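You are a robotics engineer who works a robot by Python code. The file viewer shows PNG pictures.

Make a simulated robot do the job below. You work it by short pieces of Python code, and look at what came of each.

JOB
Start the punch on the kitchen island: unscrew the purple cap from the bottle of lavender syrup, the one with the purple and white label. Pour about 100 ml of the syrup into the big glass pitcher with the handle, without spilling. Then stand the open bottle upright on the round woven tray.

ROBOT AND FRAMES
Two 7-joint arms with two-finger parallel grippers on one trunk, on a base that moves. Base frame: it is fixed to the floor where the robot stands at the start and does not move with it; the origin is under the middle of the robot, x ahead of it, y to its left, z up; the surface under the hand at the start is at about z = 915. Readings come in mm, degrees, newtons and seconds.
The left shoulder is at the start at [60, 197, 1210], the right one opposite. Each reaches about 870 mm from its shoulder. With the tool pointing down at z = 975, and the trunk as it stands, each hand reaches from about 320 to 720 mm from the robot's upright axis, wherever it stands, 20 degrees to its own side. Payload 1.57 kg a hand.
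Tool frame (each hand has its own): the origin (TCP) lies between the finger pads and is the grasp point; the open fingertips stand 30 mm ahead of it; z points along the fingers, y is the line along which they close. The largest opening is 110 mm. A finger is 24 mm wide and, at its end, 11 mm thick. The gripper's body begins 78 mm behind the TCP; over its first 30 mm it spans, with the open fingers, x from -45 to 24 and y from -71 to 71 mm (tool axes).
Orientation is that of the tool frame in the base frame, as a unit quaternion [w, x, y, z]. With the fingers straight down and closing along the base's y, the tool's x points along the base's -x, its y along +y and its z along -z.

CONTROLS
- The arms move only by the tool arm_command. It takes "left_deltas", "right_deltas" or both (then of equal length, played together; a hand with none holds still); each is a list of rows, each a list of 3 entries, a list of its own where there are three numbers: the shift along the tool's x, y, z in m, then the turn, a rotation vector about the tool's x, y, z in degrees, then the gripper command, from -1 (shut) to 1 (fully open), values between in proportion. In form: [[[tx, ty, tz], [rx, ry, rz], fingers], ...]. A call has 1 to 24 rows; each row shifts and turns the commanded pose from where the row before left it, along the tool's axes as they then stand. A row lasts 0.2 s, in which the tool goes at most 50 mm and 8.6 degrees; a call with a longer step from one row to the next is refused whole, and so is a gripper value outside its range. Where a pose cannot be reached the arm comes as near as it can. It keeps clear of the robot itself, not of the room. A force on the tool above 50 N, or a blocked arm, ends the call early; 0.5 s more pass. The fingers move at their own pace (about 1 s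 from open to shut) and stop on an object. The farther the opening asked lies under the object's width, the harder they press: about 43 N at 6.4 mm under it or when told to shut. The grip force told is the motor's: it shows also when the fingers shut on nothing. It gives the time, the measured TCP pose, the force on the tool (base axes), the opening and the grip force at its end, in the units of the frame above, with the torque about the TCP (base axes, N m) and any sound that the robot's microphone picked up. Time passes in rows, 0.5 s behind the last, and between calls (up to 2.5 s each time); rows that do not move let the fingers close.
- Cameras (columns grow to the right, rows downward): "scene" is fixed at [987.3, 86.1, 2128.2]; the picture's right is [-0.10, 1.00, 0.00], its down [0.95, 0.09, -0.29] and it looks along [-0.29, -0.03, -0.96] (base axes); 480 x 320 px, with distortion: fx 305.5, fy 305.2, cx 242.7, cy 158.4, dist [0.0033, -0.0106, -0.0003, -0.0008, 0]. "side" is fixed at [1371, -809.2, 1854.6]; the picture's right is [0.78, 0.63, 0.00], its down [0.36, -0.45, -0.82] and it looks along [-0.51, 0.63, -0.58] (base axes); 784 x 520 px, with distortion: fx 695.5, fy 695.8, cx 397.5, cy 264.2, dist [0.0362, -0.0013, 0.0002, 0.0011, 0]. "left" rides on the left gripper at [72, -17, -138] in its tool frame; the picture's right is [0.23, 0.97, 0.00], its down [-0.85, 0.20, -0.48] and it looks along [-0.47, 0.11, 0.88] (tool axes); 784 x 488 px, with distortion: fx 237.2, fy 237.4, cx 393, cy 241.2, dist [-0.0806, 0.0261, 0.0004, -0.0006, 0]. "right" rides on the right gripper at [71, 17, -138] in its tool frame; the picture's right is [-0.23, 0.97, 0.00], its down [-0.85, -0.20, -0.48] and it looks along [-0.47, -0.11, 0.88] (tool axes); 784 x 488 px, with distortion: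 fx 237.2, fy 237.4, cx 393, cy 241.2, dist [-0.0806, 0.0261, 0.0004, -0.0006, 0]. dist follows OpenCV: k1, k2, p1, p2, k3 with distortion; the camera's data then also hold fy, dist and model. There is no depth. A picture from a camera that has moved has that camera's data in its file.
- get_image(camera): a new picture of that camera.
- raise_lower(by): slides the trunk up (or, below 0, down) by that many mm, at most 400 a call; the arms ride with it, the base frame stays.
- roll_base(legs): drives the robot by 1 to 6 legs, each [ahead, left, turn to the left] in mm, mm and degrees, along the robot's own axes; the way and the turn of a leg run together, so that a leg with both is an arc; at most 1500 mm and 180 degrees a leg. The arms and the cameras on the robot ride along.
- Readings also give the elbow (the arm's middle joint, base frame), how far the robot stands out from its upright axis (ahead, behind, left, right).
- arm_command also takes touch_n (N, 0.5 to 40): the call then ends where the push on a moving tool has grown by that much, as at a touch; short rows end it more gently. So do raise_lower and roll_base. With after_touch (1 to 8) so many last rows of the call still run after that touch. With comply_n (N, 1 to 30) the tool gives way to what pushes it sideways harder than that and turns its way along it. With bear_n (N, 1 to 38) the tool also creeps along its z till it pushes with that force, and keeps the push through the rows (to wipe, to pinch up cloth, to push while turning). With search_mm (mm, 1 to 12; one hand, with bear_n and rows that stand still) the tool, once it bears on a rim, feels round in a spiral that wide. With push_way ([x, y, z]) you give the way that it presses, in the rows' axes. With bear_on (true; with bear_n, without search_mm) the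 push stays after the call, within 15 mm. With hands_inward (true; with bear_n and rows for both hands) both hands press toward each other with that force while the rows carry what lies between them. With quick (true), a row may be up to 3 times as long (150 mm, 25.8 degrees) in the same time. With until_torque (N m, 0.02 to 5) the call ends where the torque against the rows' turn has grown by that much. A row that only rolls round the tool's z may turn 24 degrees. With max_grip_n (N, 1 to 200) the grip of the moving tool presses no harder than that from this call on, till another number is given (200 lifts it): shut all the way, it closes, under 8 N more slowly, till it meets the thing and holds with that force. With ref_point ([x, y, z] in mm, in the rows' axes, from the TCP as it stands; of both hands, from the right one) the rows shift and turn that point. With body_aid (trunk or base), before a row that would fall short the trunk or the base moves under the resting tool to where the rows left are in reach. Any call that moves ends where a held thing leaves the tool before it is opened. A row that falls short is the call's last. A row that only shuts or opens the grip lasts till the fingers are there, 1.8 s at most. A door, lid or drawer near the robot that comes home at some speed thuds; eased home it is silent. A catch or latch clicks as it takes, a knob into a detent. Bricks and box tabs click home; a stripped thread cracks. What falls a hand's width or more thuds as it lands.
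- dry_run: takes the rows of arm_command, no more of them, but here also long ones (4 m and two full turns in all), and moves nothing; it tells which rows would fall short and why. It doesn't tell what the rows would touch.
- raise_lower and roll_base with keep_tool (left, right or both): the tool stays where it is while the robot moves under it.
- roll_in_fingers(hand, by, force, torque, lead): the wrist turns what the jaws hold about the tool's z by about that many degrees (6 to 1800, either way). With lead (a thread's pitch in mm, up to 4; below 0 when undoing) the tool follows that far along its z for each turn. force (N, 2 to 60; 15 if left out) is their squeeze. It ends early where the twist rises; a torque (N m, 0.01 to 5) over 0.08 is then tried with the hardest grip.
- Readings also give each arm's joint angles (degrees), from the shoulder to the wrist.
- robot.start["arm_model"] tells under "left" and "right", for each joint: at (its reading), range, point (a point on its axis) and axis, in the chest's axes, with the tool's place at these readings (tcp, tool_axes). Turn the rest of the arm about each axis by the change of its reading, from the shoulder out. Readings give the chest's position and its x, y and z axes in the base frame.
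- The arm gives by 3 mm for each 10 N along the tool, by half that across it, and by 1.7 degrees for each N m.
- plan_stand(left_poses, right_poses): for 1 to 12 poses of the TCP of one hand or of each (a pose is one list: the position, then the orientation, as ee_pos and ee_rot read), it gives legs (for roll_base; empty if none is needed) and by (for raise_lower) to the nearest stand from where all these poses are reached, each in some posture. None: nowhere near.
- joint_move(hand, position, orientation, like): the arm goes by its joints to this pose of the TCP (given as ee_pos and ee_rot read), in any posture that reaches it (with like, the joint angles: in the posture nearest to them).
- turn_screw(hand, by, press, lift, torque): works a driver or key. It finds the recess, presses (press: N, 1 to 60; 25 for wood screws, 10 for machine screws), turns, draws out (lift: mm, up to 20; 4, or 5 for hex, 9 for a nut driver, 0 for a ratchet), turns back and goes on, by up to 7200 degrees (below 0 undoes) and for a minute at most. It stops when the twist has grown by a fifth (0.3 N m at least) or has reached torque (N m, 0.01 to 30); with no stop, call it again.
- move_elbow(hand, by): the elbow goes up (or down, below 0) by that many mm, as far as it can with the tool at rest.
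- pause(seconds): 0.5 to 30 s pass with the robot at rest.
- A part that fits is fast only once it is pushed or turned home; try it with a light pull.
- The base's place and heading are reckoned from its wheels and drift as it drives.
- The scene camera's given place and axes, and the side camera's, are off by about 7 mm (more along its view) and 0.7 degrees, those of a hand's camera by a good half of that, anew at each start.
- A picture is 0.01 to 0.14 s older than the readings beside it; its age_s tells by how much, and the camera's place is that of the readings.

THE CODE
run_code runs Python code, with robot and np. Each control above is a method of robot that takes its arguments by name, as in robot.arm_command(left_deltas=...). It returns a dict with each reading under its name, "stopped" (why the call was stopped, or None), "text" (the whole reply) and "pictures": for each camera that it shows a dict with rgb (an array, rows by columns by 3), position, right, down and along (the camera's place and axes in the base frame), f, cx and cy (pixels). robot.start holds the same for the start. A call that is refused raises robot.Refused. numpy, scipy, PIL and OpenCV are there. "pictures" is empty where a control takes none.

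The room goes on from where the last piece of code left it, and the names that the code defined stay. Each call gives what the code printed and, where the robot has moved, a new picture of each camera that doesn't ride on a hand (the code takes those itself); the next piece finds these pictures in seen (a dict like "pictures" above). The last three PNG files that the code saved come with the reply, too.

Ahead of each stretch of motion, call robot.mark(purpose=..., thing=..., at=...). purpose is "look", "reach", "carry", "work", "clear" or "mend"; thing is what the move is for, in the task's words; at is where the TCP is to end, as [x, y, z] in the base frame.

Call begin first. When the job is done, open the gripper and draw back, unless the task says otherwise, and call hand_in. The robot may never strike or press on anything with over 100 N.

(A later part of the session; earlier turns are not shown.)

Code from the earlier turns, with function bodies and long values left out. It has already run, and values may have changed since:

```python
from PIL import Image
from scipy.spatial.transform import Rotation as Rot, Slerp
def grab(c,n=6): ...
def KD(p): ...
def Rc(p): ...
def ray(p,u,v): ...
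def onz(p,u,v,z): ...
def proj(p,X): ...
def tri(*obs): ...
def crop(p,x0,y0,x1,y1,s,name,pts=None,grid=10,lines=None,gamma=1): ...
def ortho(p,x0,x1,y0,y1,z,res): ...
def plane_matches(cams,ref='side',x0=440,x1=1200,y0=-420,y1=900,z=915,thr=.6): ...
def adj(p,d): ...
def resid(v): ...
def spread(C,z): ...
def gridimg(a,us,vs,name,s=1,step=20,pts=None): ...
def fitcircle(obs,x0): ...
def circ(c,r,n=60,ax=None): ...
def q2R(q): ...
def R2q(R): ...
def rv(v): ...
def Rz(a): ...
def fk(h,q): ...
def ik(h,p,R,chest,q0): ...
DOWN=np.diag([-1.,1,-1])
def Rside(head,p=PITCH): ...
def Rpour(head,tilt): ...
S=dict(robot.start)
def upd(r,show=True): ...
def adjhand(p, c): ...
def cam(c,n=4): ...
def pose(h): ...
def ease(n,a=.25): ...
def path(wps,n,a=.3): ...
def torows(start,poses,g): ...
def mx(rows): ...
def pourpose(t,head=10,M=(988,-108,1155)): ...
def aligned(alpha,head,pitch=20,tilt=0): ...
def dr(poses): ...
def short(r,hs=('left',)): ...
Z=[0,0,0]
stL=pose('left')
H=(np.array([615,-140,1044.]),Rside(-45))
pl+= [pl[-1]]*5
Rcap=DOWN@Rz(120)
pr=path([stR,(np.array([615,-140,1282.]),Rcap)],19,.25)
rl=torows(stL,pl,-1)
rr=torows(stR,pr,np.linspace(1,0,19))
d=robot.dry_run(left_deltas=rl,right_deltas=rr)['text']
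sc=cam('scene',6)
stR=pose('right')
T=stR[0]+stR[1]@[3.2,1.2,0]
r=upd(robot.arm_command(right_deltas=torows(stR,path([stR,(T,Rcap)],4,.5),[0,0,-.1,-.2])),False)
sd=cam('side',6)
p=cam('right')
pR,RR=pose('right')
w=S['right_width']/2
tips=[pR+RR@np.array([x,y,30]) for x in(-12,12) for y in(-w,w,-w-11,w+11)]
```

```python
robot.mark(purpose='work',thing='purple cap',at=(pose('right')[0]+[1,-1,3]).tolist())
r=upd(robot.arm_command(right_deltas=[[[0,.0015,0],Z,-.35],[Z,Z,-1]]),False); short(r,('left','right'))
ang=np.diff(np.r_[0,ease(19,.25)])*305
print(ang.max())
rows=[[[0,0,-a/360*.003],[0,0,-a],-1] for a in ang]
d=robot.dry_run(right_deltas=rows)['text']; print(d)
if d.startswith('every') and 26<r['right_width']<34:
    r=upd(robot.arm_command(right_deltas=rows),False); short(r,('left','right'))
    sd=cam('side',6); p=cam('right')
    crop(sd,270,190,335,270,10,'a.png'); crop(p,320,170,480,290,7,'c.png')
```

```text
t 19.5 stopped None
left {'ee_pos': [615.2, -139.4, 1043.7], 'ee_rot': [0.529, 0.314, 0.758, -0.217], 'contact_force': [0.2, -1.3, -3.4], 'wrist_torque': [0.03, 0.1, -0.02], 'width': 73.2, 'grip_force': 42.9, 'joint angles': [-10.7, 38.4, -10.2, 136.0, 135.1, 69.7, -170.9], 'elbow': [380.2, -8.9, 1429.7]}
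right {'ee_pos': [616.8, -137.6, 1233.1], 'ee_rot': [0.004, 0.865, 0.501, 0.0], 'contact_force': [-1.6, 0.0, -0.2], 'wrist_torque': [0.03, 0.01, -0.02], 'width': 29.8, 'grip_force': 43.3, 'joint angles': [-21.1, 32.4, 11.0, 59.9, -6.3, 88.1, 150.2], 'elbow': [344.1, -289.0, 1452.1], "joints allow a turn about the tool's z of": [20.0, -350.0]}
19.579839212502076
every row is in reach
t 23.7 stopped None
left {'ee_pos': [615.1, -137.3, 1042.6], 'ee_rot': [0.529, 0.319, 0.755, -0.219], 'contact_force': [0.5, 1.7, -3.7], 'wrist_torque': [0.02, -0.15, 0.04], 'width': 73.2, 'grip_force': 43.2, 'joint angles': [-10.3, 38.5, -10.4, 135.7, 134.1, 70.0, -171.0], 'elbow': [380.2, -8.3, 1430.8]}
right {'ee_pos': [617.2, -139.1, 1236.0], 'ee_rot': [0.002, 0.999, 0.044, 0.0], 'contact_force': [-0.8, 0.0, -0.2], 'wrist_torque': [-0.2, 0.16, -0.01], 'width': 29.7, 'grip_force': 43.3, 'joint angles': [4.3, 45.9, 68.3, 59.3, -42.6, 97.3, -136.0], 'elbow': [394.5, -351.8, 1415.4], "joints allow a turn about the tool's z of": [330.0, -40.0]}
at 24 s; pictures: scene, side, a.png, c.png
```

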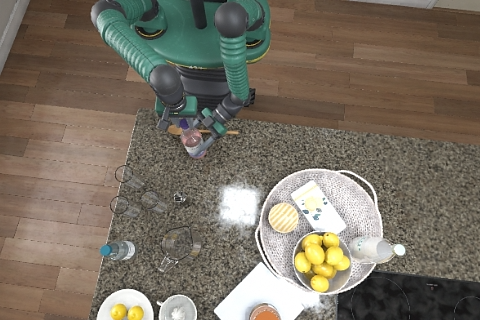

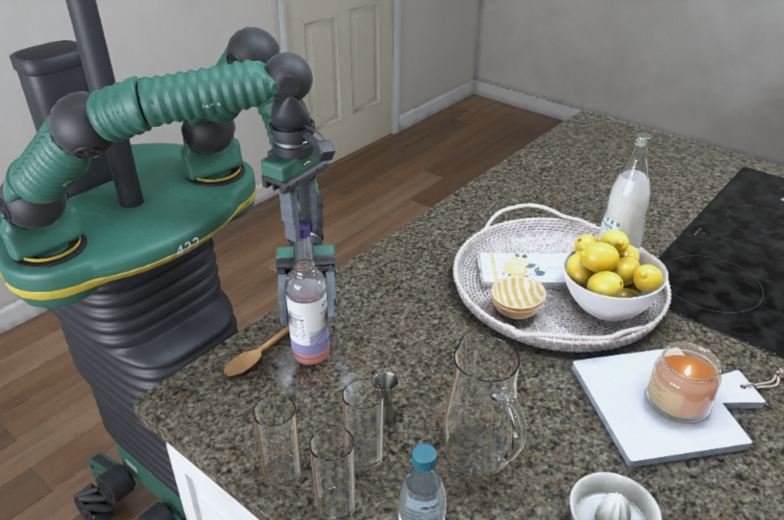

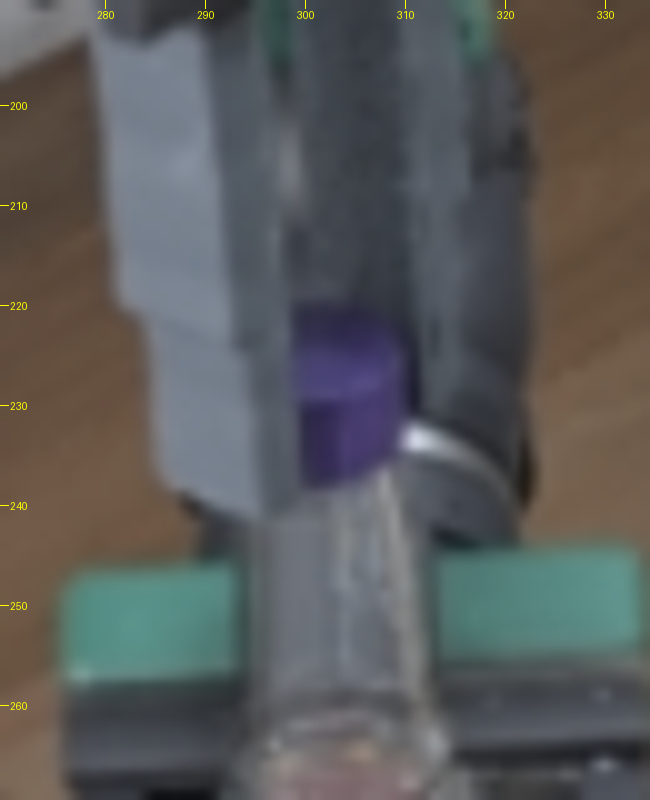

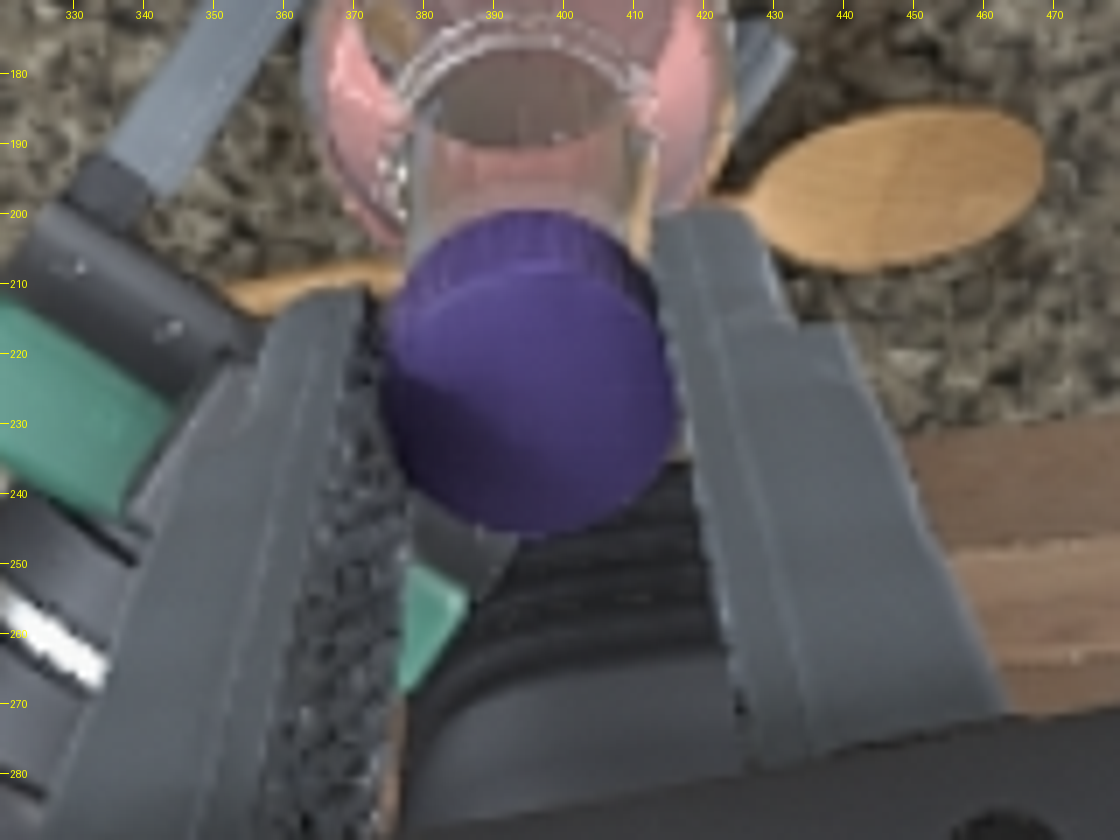

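```python
rows=[[[0,0,-.0002],[0,0,-8],-1]]*3+[[[0,0,-.0012],Z,-1]]*4+[[[0,0,-.004],Z,-1]]*4
r=upd(robot.arm_command(right_deltas=rows,touch_n=4),False); short(r,('left','right'))
sd=cam('side',6); p=cam('right')
crop(sd,270,190,335,270,10,'a.png'); crop(p,320,170,480,290,7,'c.png')
```

```text
t 25.4 stopped stopped in row 6 (right hand): the force on the tool changed by as much as was asked; the commanded pose now lies on the row's line, as far along as the tool got
left {'ee_pos': [614.7, -138.1, 1044.2], 'ee_rot': [0.527, 0.314, 0.759, -0.219], 'contact_force': [0.2, -1.8, -2.2], 'wrist_torque': [0.02, 0.1, -0.03], 'width': 73.2, 'grip_force': 42.6, 'joint angles': [-10.6, 38.2, -10.2, 136.1, 134.8, 69.6, -170.7], 'elbow': [381.3, -8.0, 1431.2]}
right {'ee_pos': [617.6, -138.9, 1236.8], 'ee_rot': [0.004, 0.968, 0.25, -0.003], 'contact_force': [0.2, -0.4, -1.4], 'wrist_torque': [0.01, 0.12, -0.02], 'width': 29.7, 'grip_force': 42.9, 'joint angles': [4.5, 47.5, 71.2, 58.5, -45.2, 98.9, -159.0], 'elbow': [401.8, -352.2, 1411.3], "joints allow a turn about the tool's z of": [350.0, -20.0]}
stopped in row 6 (right hand) the force on the tool changed by as much as was asked; the commanded pose now lies on the row's line, as far along as the tool got
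at 25 s; pictures: scene, side, a.png, c.png
```

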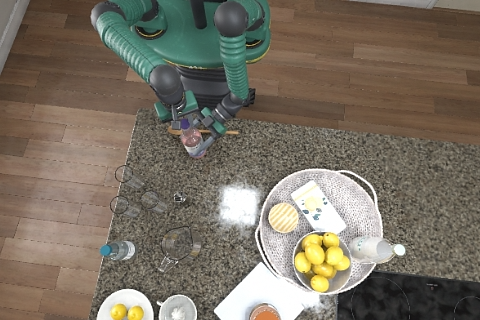

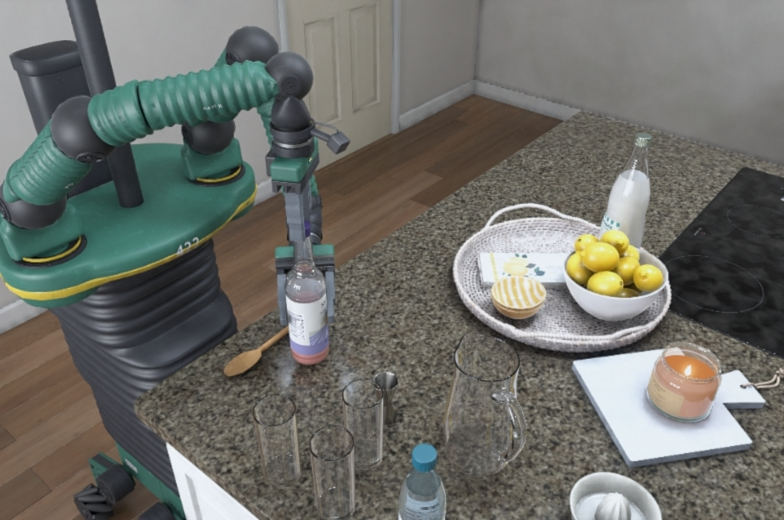

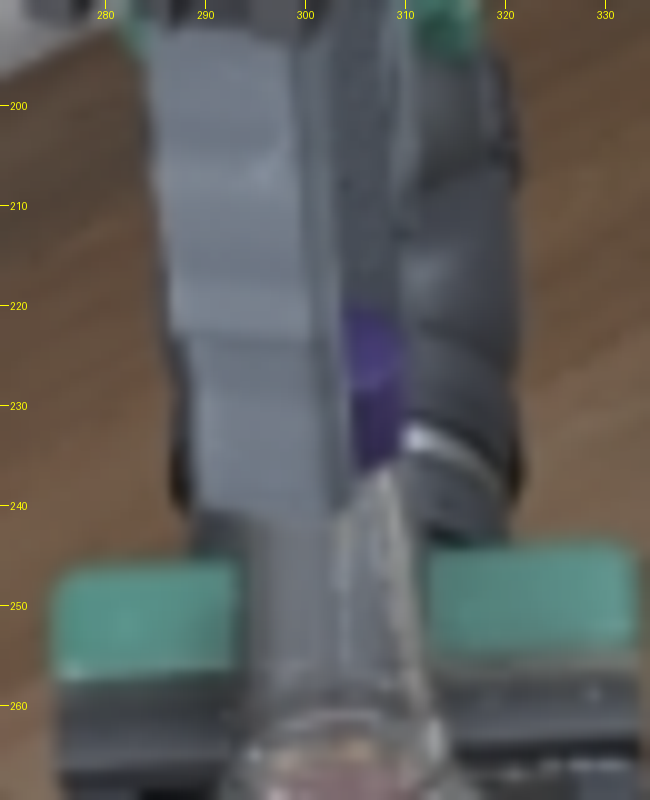

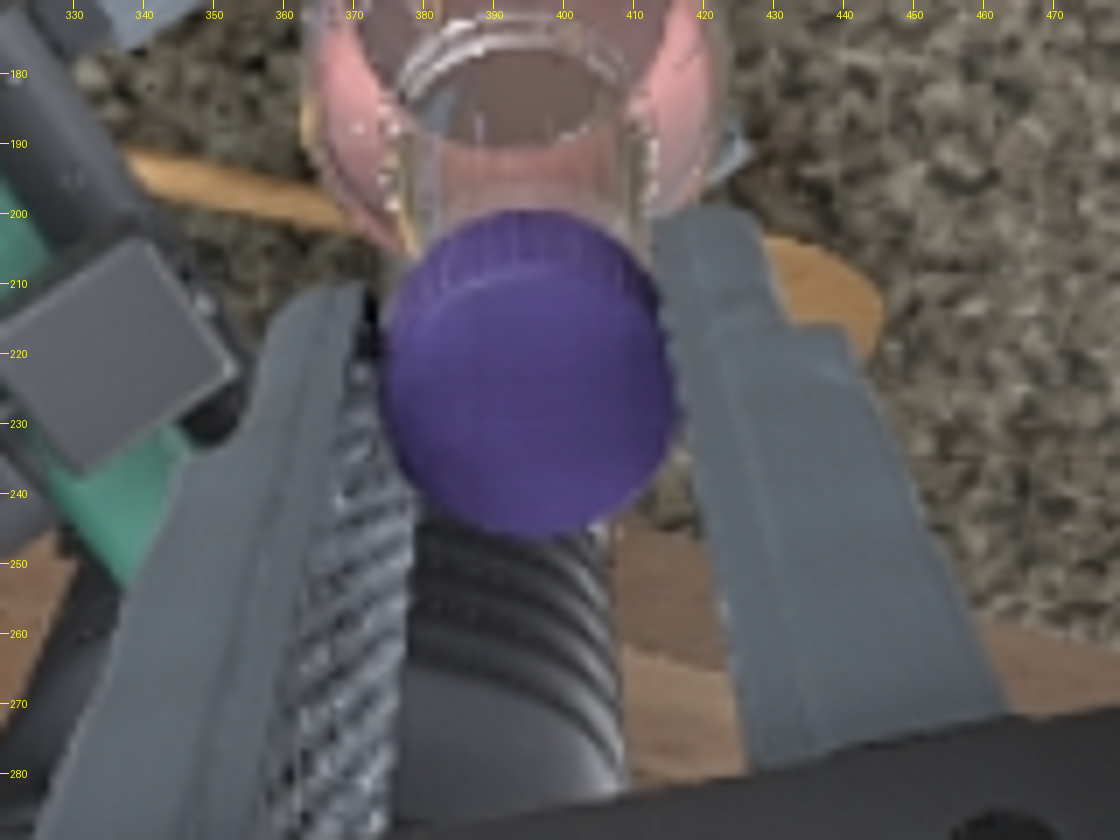

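```python
ang=np.diff(np.r_[0,ease(16,.2)])*300; print(ang.max())
rows=[[Z,Z,-.2]]+[[Z,[0,0,a],-.2] for a in ang]+[[Z,Z,-.2],[Z,Z,-1]]
r=upd(robot.arm_command(right_deltas=rows),False); short(r,('left','right'))
assert r['stopped'] is None and 26<r['right_width']<34
ang=np.diff(np.r_[0,ease(17,.2)])*300
rows=[[[0,0,-a/360*.003],[0,0,-a],-1] for a in ang]
r=upd(robot.arm_command(right_deltas=rows),False); short(r,('left','right'))
assert r['stopped'] is None
rows=[[[0,0,-.0012],Z,-1]]*4+[[[0,0,-.004],Z,-1]]*4
r=upd(robot.arm_command(right_deltas=rows,touch_n=4),False); short(r,('left','right'))
sd=cam('side',6); p=cam('right')
crop(sd,270,190,335,270,10,'a.png'); crop(p,320,170,480,290,7,'c.png')
```

```text
21.87838093934731
t 30.1 stopped None
left {'ee_pos': [614.8, -137.6, 1044.3], 'ee_rot': [0.529, 0.314, 0.757, -0.218], 'contact_force': [-0.4, 0.8, -3.7], 'mean force': [-0.27, -0.1, -3.82], 'wrist_torque': [-0.06, -0.08, -0.01], 'width': 73.2, 'grip_force': 42.9, 'joint angles': [-10.5, 38.5, -10.2, 136.1, 134.9, 70.1, -171.0], 'elbow': [382.1, -6.5, 1432.5]}
right {'ee_pos': [617.5, -139.1, 1236.6], 'ee_rot': [0.004, 0.714, 0.7, 0.001], 'contact_force': [-0.2, 0.7, 0.5], 'mean force': [0.11, -0.46, -0.26], 'wrist_torque': [-0.05, 0.11, 0.03], 'width': 29.7, 'grip_force': 43.1, 'joint angles': [-19.0, 32.3, 14.4, 59.8, -8.2, 88.4, 122.3], 'elbow': [344.2, -296.2, 1456.4], "joints allow a turn about the tool's z of": [50.0, -320.0]}
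t 33.8 stopped None
left {'ee_pos': [615.2, -137.6, 1043.1], 'ee_rot': [0.526, 0.314, 0.76, -0.217], 'contact_force': [1.4, 1.0, -6.3], 'wrist_torque': [-0.03, 0.0, 0.04], 'width': 73.2, 'grip_force': 42.8, 'joint angles': [-10.6, 38.0, -10.3, 136.0, 134.8, 69.3, -170.5], 'elbow': [378.7, -9.9, 1432.6]}
right {'ee_pos': [619.0, -140.4, 1239.1], 'ee_rot': [0.004, 0.968, 0.25, -0.002], 'contact_force': [-1.7, -0.8, 2.6], 'wrist_torque': [-0.05, 0.25, -0.05], 'width': 29.7, 'grip_force': 43.4, 'joint angles': [4.2, 47.1, 70.6, 57.8, -44.8, 99.3, -159.4], 'elbow': [396.2, -352.6, 1412.0], "joints allow a turn about the tool's z of": [350.0, -20.0]}
t 35.1 stopped stopped in row 4 (right hand): the force on the tool changed by as much as was asked; the commanded pose now lies on the row's line, as far along as the tool got
left {'ee_pos': [615.0, -137.0, 1044.9], 'ee_rot': [0.527, 0.315, 0.758, -0.219], 'contact_force': [0.9, 0.9, -3.7], 'wrist_torque': [-0.04, -0.01, -0.04], 'width': 73.2, 'grip_force': 42.8, 'joint angles': [-10.5, 37.8, -10.3, 136.1, 134.5, 69.4, -170.4], 'elbow': [379.8, -8.0, 1431.0]}
right {'ee_pos': [617.4, -139.1, 1242.0], 'ee_rot': [0.005, 0.968, 0.25, 0.0], 'contact_force': [-1.2, -0.8, -0.3], 'wrist_torque': [-0.15, 0.1, 0.03], 'width': 29.7, 'grip_force': 42.4, 'joint angles': [4.1, 46.8, 70.5, 58.1, -44.7, 99.2, -159.2], 'elbow': [399.6, -353.0, 1412.0], "joints allow a turn about the tool's z of": [350.0, -20.0]}
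stopped in row 4 (right hand) the force on the tool changed by as much as was asked; the commanded pose now lies on the row's line, as far along as the tool got
at 35 s; pictures: scene, side, a.png, c.png
```

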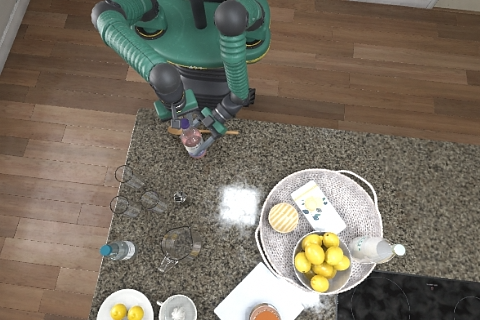

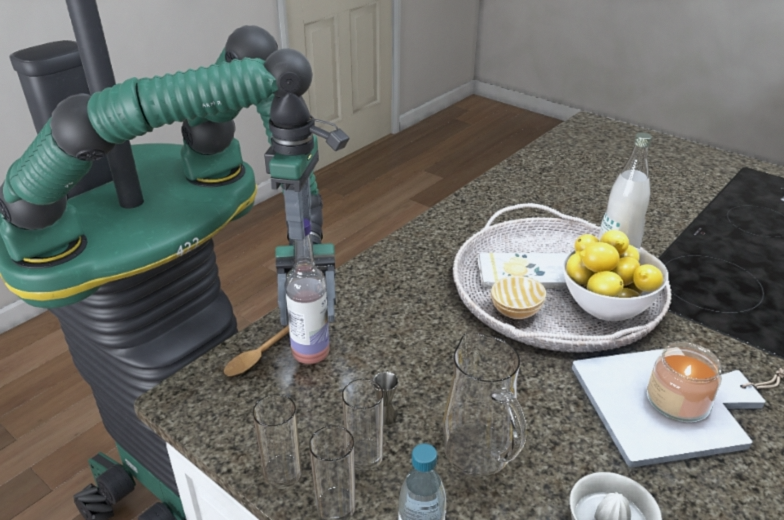

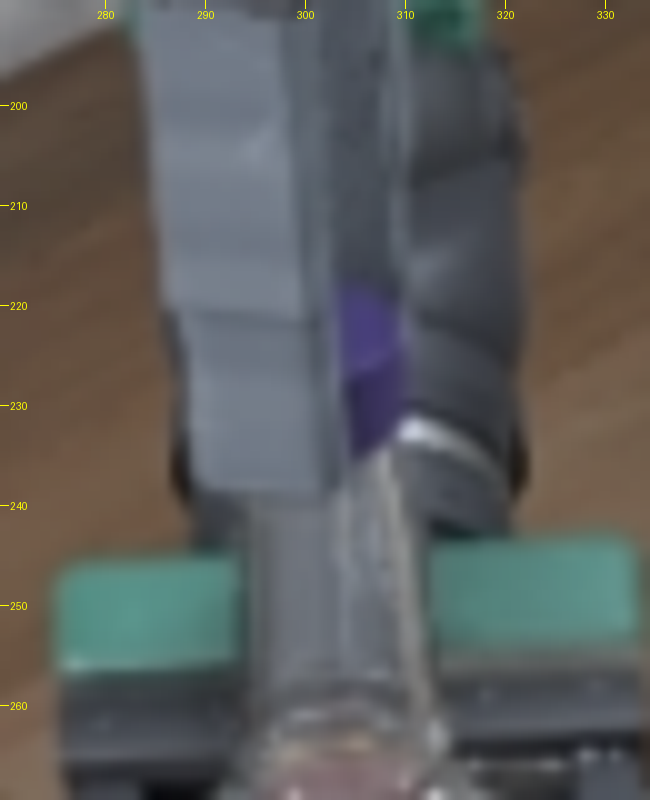

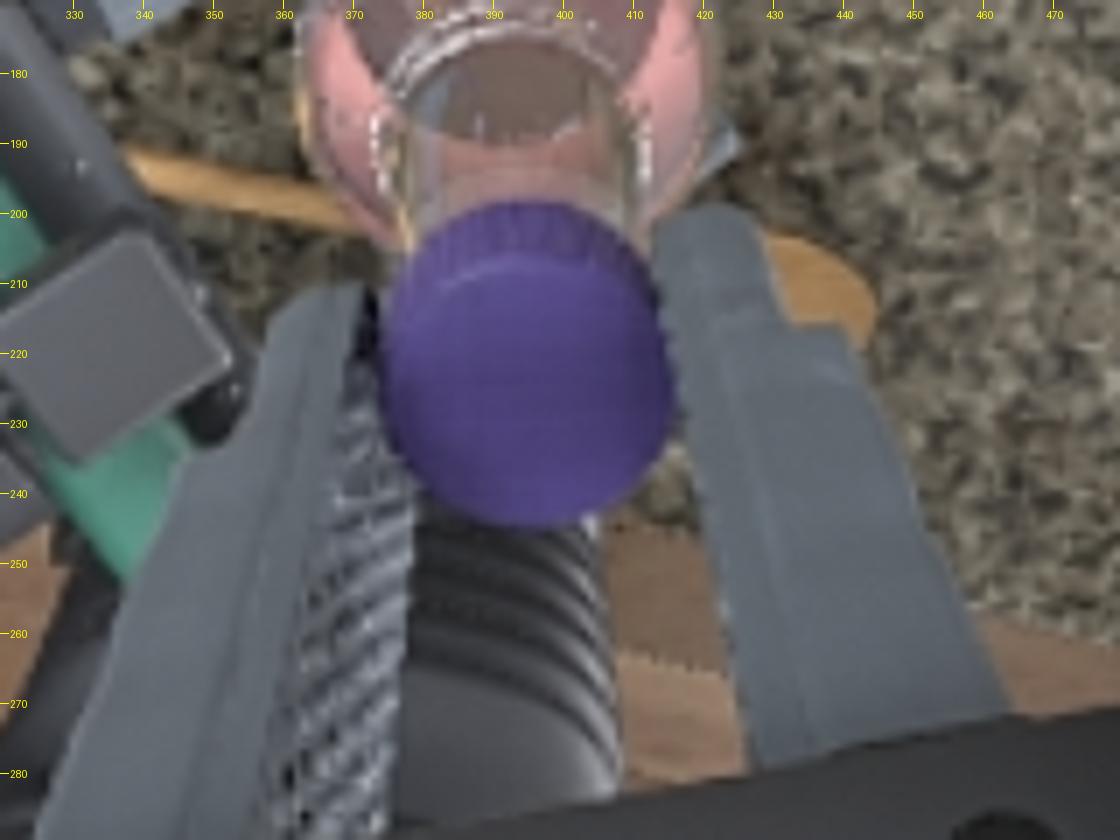

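```python
rows=[[[0,0,-.0012],Z,-1]]*4+[[[0,0,-.004],Z,-1]]*4
r=upd(robot.arm_command(right_deltas=rows,touch_n=5),False); short(r,('left','right'))
sd=cam('side',6); p=cam('right')
crop(sd,270,190,335,270,10,'a.png'); crop(p,320,170,480,290,7,'c.png')
```

```text
t 36.5 stopped stopped in row 5 (right hand): the force on the tool changed by as much as was asked; the commanded pose now lies on the row's line, as far along as the tool got
left {'ee_pos': [614.4, -137.0, 1046.6], 'ee_rot': [0.525, 0.315, 0.76, -0.219], 'contact_force': [-1.0, 0.8, -2.8], 'wrist_torque': [0.08, -0.04, -0.03], 'width': 73.2, 'grip_force': 42.9, 'joint angles': [-10.5, 37.4, -10.5, 136.1, 134.1, 69.0, -170.1], 'elbow': [376.9, -10.8, 1434.8]}
right {'ee_pos': [618.1, -138.9, 1242.5], 'ee_rot': [0.006, 0.968, 0.249, 0.001], 'contact_force': [-1.0, -0.9, -0.5], 'wrist_torque': [-0.17, 0.05, 0.04], 'width': 29.8, 'grip_force': 43.0, 'joint angles': [4.0, 46.7, 70.3, 57.8, -44.7, 99.2, -159.3], 'elbow': [398.4, -350.5, 1411.2], "joints allow a turn about the tool's z of": [350.0, -20.0]}
stopped in row 5 (right hand) the force on the tool changed by as much as was asked; the commanded pose now lies on the row's line, as far along as the tool got
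at 37 s; pictures: scene, side, a.png, c.png
```

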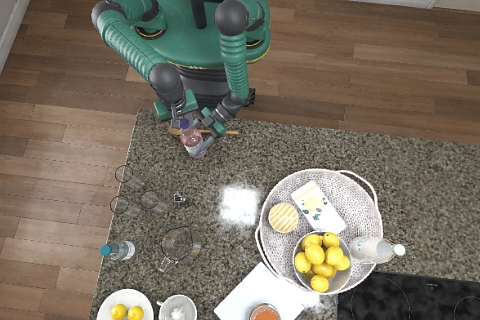

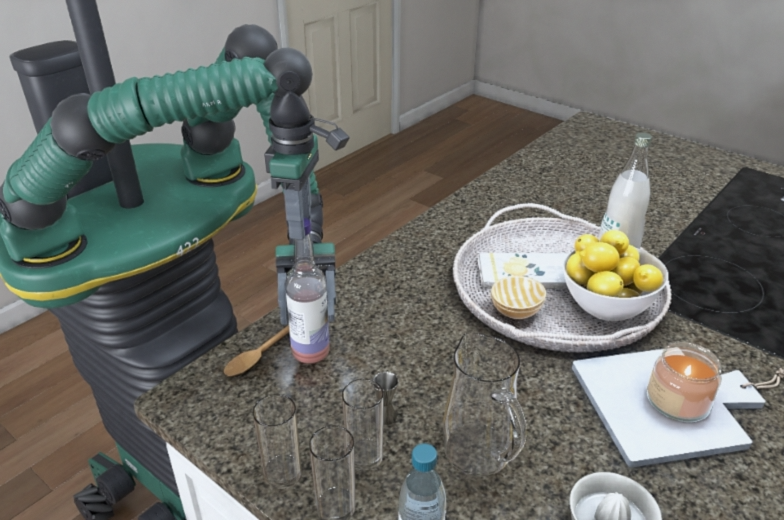

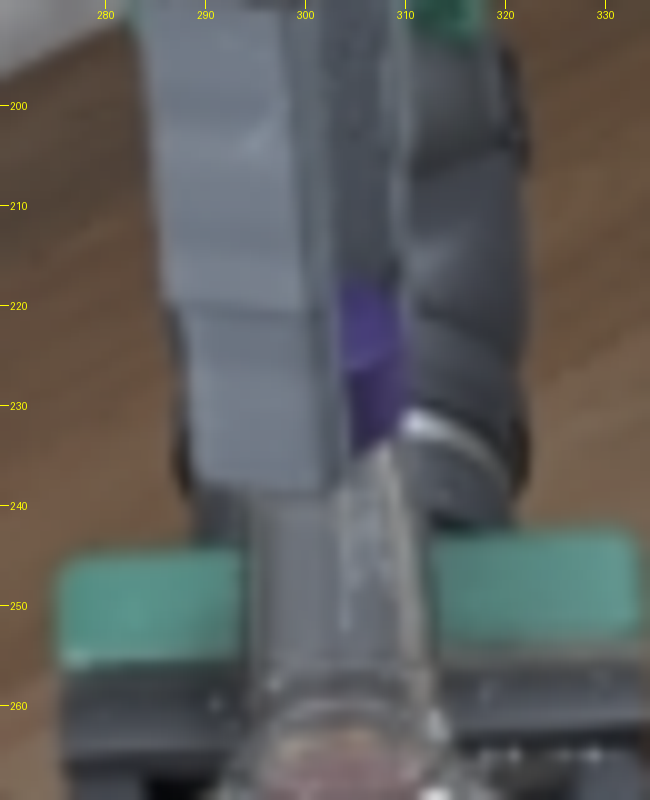

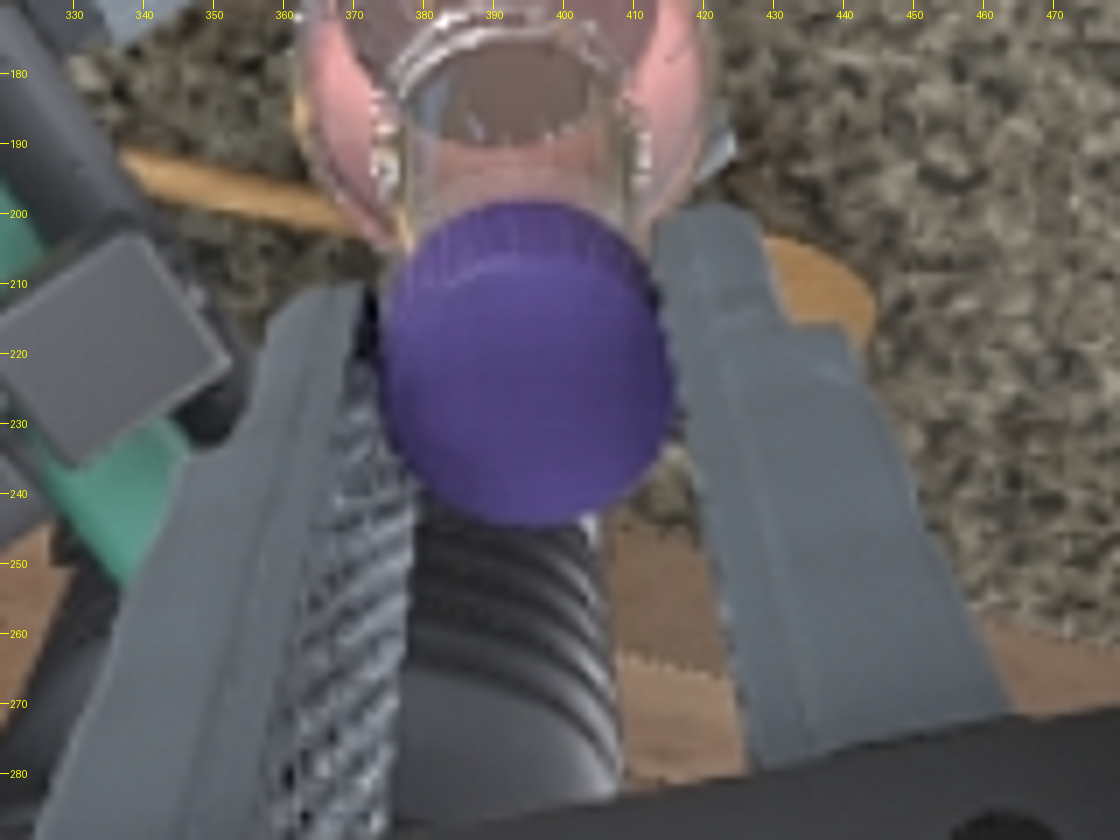

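```python
ang=np.diff(np.r_[0,ease(14,.2)])*260; print(ang.max())
rows=[[Z,Z,-.2]]+[[Z,[0,0,a],-.2] for a in ang]+[[[0,0,.001],Z,-.2],[Z,Z,-1]]
r=upd(robot.arm_command(right_deltas=rows),False); short(r,('left','right'))
assert r['stopped'] is None and 26<r['right_width']<34
ang=np.diff(np.r_[0,ease(14,.2)])*240
rows=[[[0,0,-a/360*.0045],[0,0,-a],-1] for a in ang]
r=upd(robot.arm_command(right_deltas=rows),False); short(r,('left','right'))
assert r['stopped'] is None
rows=[[[0,0,-.0012],[0,0,-3],-1]]*4+[[[0,0,-.004],Z,-1]]*4
r=upd(robot.arm_command(right_deltas=rows,touch_n=6),False); short(r,('left','right'))
sd=cam('side',6); p=cam('right')
crop(sd,270,190,335,270,10,'a.png'); crop(p,320,170,480,290,7,'c.png')
```

```text
21.63656049322541
t 41.2 stopped None
left {'ee_pos': [615.8, -137.0, 1045.6], 'ee_rot': [0.526, 0.317, 0.759, -0.218], 'contact_force': [-1.4, -0.3, -4.6], 'wrist_torque': [0.14, -0.16, -0.01], 'width': 73.2, 'grip_force': 42.1, 'joint angles': [-10.6, 37.4, -10.4, 136.1, 134.4, 68.9, -170.3], 'elbow': [377.9, -6.7, 1437.2]}
right {'ee_pos': [618.4, -138.7, 1242.6], 'ee_rot': [0.004, 0.43, 0.903, 0.001], 'contact_force': [0.9, 0.5, 0.8], 'wrist_torque': [0.04, -0.05, 0.0], 'width': 29.7, 'grip_force': 43.0, 'joint angles': [-15.1, 33.3, 21.9, 58.3, -12.2, 89.9, 84.4], 'elbow': [351.1, -304.6, 1452.0], "joints allow a turn about the tool's z of": [90.0, -280.0]}
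t 44.7 stopped None
left {'ee_pos': [615.9, -136.9, 1045.9], 'ee_rot': [0.528, 0.315, 0.758, -0.218], 'contact_force': [-1.3, 0.4, -3.7], 'wrist_torque': [0.02, -0.21, 0.01], 'width': 73.2, 'grip_force': 42.5, 'joint angles': [-10.6, 37.5, -10.4, 136.1, 134.4, 69.1, -170.4], 'elbow': [380.0, -9.0, 1436.2]}
right {'ee_pos': [618.4, -138.9, 1244.8], 'ee_rot': [0.001, 0.997, 0.08, 0.004], 'contact_force': [0.9, 0.2, 0.2], 'wrist_torque': [0.01, -0.01, 0.0], 'width': 29.7, 'grip_force': 43.0, 'joint angles': [3.2, 45.0, 66.7, 57.6, -41.5, 97.9, -141.1], 'elbow': [390.9, -350.3, 1420.2], "joints allow a turn about the tool's z of": [330.0, -30.0]}
t 46.8 stopped None
left {'ee_pos': [616.0, -137.0, 1045.8], 'ee_rot': [0.526, 0.314, 0.76, -0.219], 'contact_force': [0.2, 0.3, -3.7], 'wrist_torque': [-0.03, 0.01, -0.01], 'width': 73.2, 'grip_force': 42.2, 'joint angles': [-10.5, 37.4, -10.4, 136.0, 134.2, 68.8, -169.9], 'elbow': [376.0, -6.9, 1435.0]}
right {'ee_pos': [617.5, -138.7, 1265.6], 'ee_rot': [0.002, 0.984, 0.18, 0.002], 'contact_force': [0.0, 0.7, -1.1], 'wrist_torque': [-0.03, 0.02, 0.01], 'width': 29.7, 'grip_force': 42.8, 'joint angles': [1.3, 45.3, 67.8, 52.4, -42.8, 102.3, -153.7], 'elbow': [391.1, -338.4, 1418.3], "joints allow a turn about the tool's z of": [340.0, -20.0]}
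at 47 s; pictures: scene, side, a.png, c.png
```

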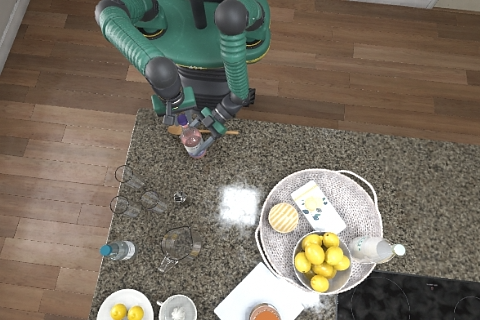

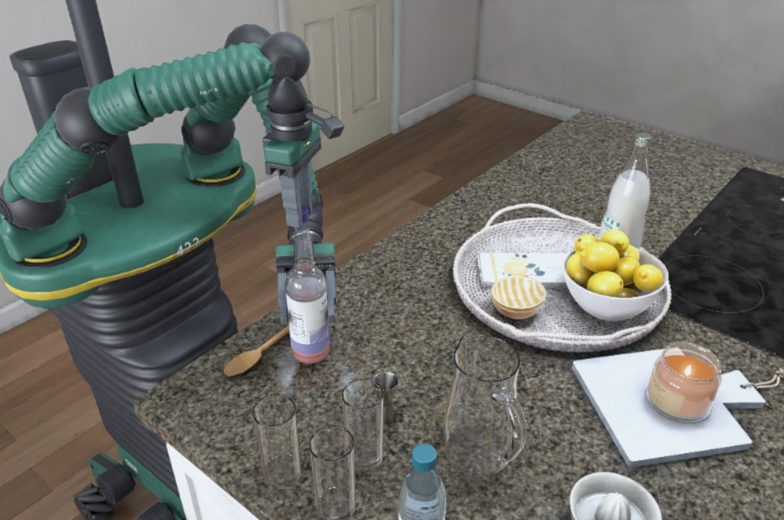

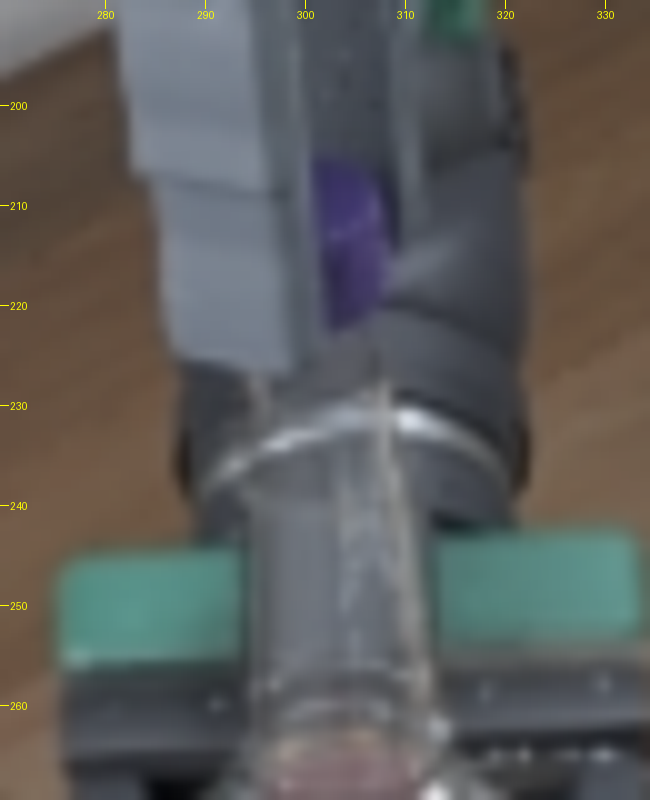

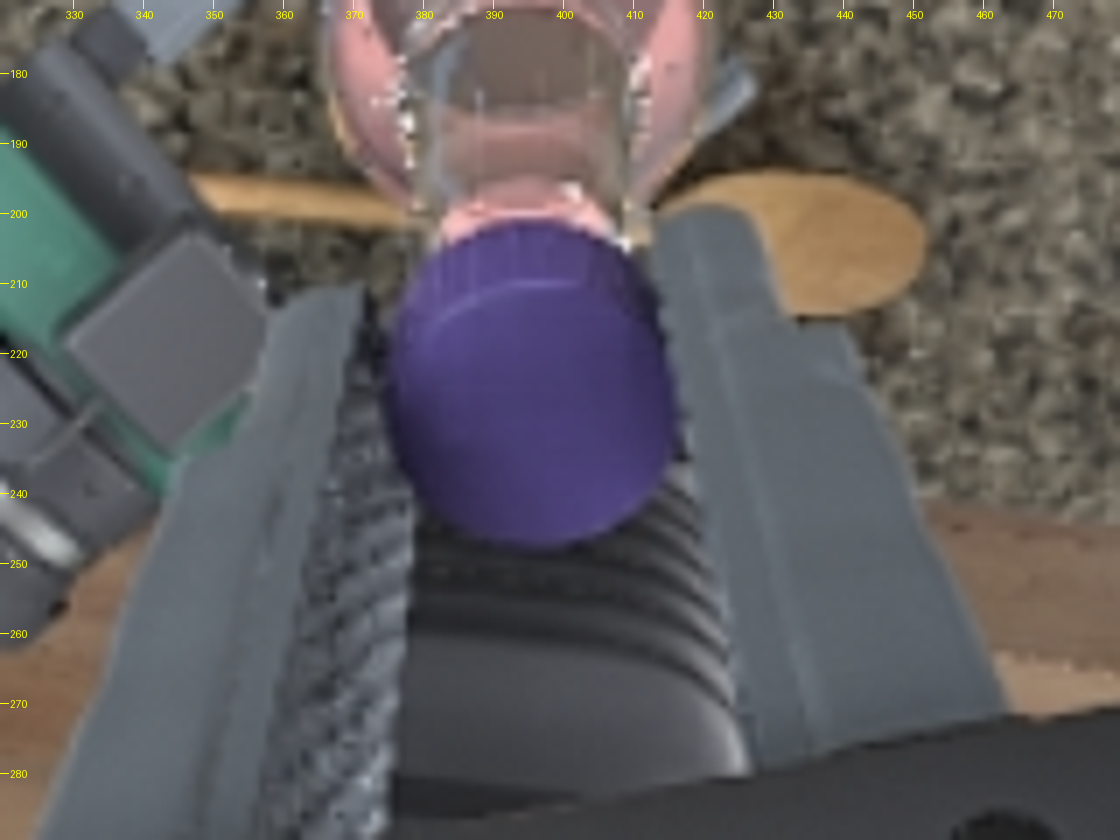

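```python
stR=pose('right'); Rd=DOWN@Rz(-170)
robot.mark(purpose='carry',thing='purple cap',at=[605,-320,945])
Rm=Slerp([0,1],Rot.from_matrix([stR[1],Rd]))
rows=torows(stR,path([stR,(np.array([614,-195,1272.]),Rm(.15).as_matrix()),(np.array([608,-295,1190.]),Rm(.45).as_matrix()),(np.array([605,-320,954.]),Rd)],16,.3),-1)
print(mx(rows)); d=robot.dry_run(right_deltas=rows)['text']; print(d); assert d.startswith('every')
r=upd(robot.arm_command(right_deltas=rows),False); short(r,('right',))
assert r['stopped'] is None
r=upd(robot.arm_command(right_deltas=[[[0,0,.002],Z,-1]]*9,touch_n=3),False); short(r,('right',))
p=cam('right'); crop(p,320,170,480,290,7,'c.png')
sd=cam('side',6); crop(sd,260,200,350,375,7,'a.png'); uv=proj(sd,[605,-320,925])[0].astype(int); crop(sd,uv[0]-40,uv[1]-50,uv[0]+40,uv[1]+30,8,'b.png')
```

```text
(np.float64(39.095405915497), np.float64(2.4487563717243783))
every row is in reach
t 51.1 stopped None
right {'ee_pos': [605.0, -319.2, 953.5], 'ee_rot': [-0.001, 0.997, -0.083, -0.002], 'contact_force': [-0.6, -0.1, -0.4], 'wrist_torque': [0.0, 0.01, 0.01], 'width': 29.7, 'grip_force': 42.2, 'joint angles': [31.4, 54.1, 52.0, 102.5, -53.9, 52.1, -125.0], 'elbow': [401.6, -481.1, 1373.0], "joints allow a turn about the tool's z of": [360.0, -50.0]}
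t 52.8 stopped stopped in row 6 (right hand): the force on the tool changed by as much as was asked; the commanded pose now lies on the row's line, as far along as the tool got
right {'ee_pos': [606.5, -320.0, 946.8], 'ee_rot': [0.0, 0.997, -0.083, -0.002], 'contact_force': [-0.2, 0.1, 1.3], 'wrist_torque': [-0.01, 0.01, 0.0], 'width': 29.7, 'grip_force': 42.9, 'joint angles': [30.9, 55.0, 51.0, 102.2, -54.6, 51.4, -124.7], 'elbow': [405.3, -480.0, 1371.1], "joints allow a turn about the tool's z of": [360.0, -50.0]}
stopped in row 6 (right hand) the force on the tool changed by as much as was asked; the commanded pose now lies on the row's line, as far along as the tool got
at 53 s; pictures: scene, side, c.png, a.png, b.png
```

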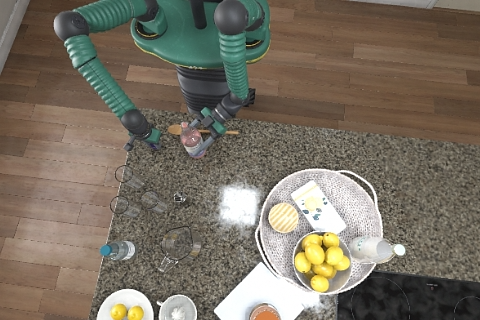

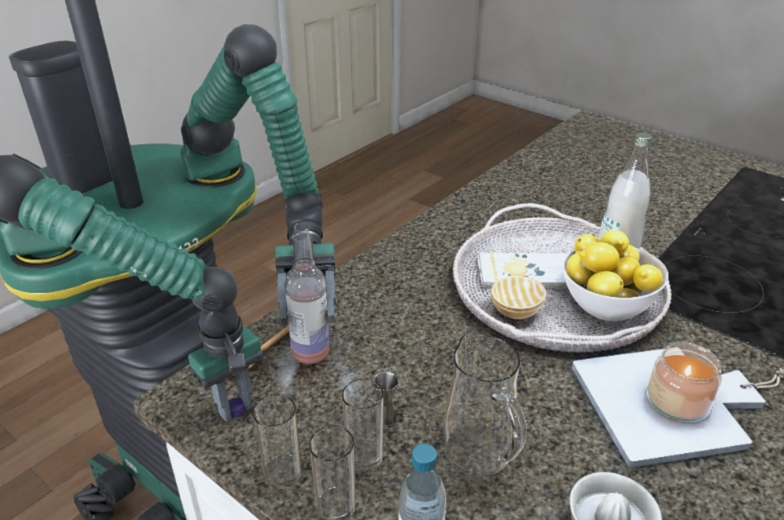

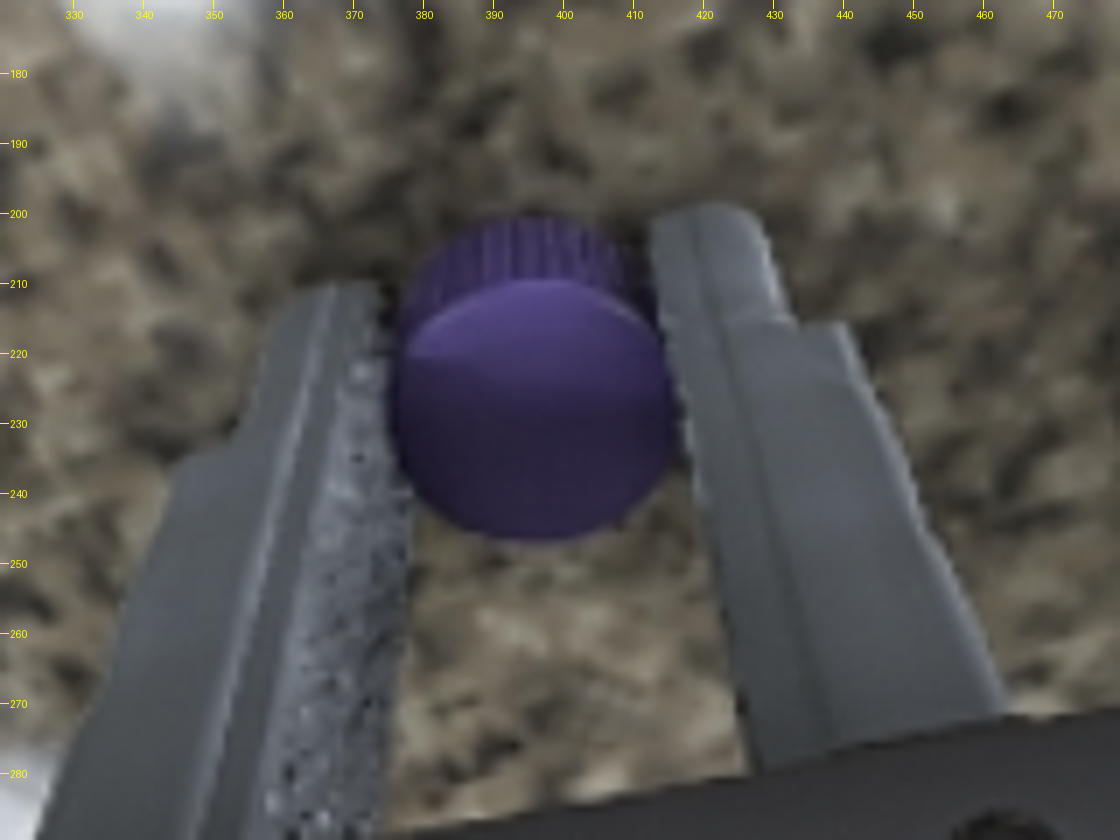

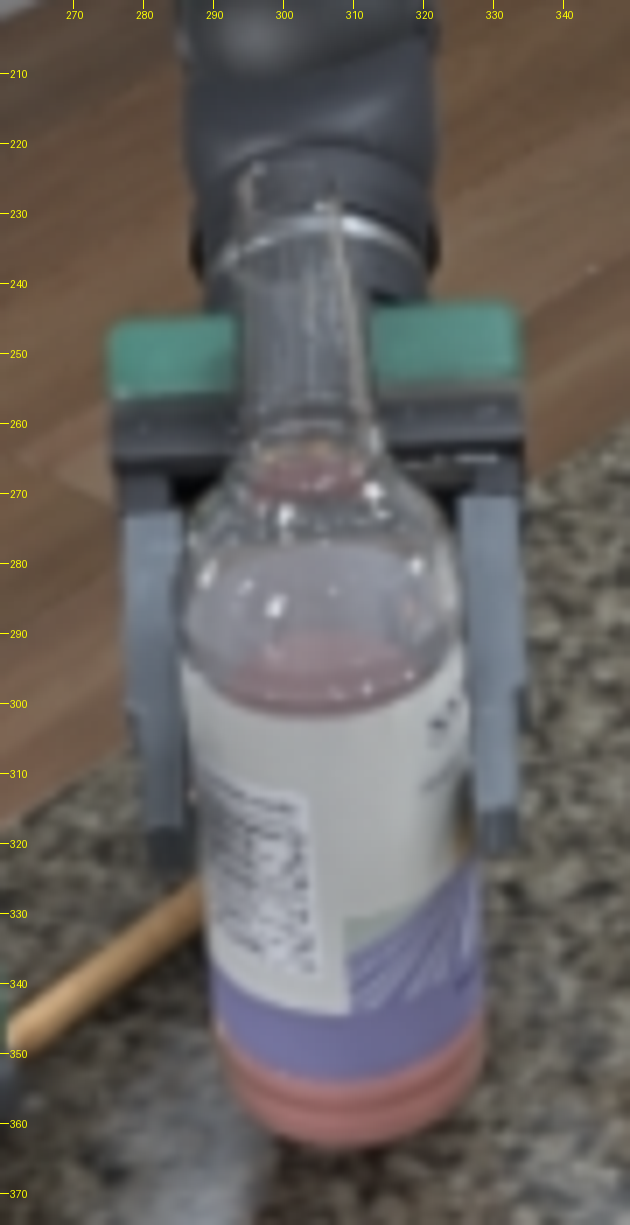

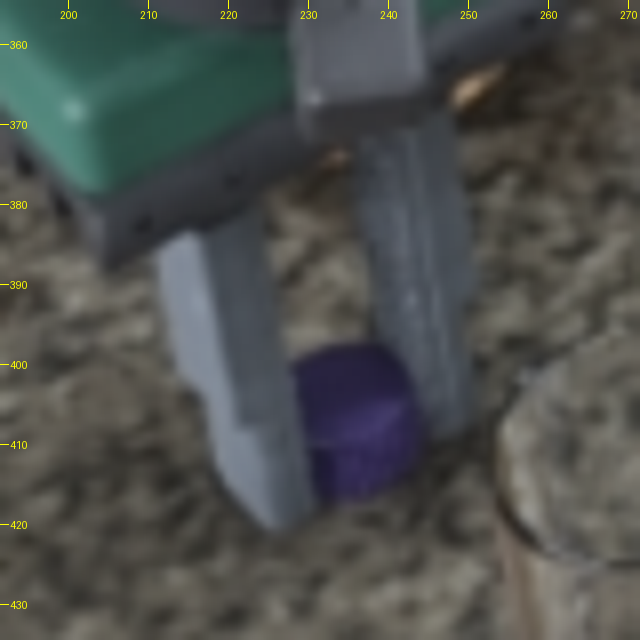

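```python
stR=pose('right'); T=np.array([540,-340,1130.])
robot.mark(purpose='clear',thing='purple cap',at=T.tolist())
rows=[[[0,0,-.0005],Z,-.1],[Z,Z,-.1]]+torows(stR,path([stR,(stR[0]+[-2,0,50],stR[1]),(T,DOWN@Rz(-140))],9,.4),np.linspace(0,1,9))
print(mx(rows))
r=upd(robot.arm_command(right_deltas=rows),False); short(r,('left','right'))
p=cam('right'); Image.fromarray(p['rgb']).resize((1568,976),Image.BICUBIC).save('c.png'); Pr_gap=p
Psd_hold=cam('side',10); Lhold=pose('left')
```

```text
(np.float64(31.448074249126357), np.float64(7.3641143858980085))
t 55.7 stopped None
left {'ee_pos': [616.0, -138.4, 1046.4], 'ee_rot': [0.526, 0.314, 0.76, -0.219], 'contact_force': [-0.2, -0.1, -3.9], 'wrist_torque': [-0.03, -0.01, 0.02], 'width': 73.2, 'grip_force': 42.4, 'joint angles': [-10.5, 37.3, -10.4, 135.9, 134.1, 68.7, -169.7], 'elbow': [376.0, -6.9, 1435.0]}
right {'ee_pos': [539.7, -338.8, 1128.4], 'ee_rot': [0.002, 0.939, -0.345, 0.002], 'contact_force': [-0.2, -0.4, -1.0], 'wrist_torque': [-0.05, -0.01, -0.02], 'width': 110.0, 'grip_force': 0.0, 'joint angles': [53.0, 23.9, 69.9, 111.2, -25.7, 62.4, -112.3], 'elbow': [270.5, -456.4, 1487.7], "joints allow a turn about the tool's z of": [300.0, -90.0]}
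at 56 s; pictures: scene, side, c.png
```

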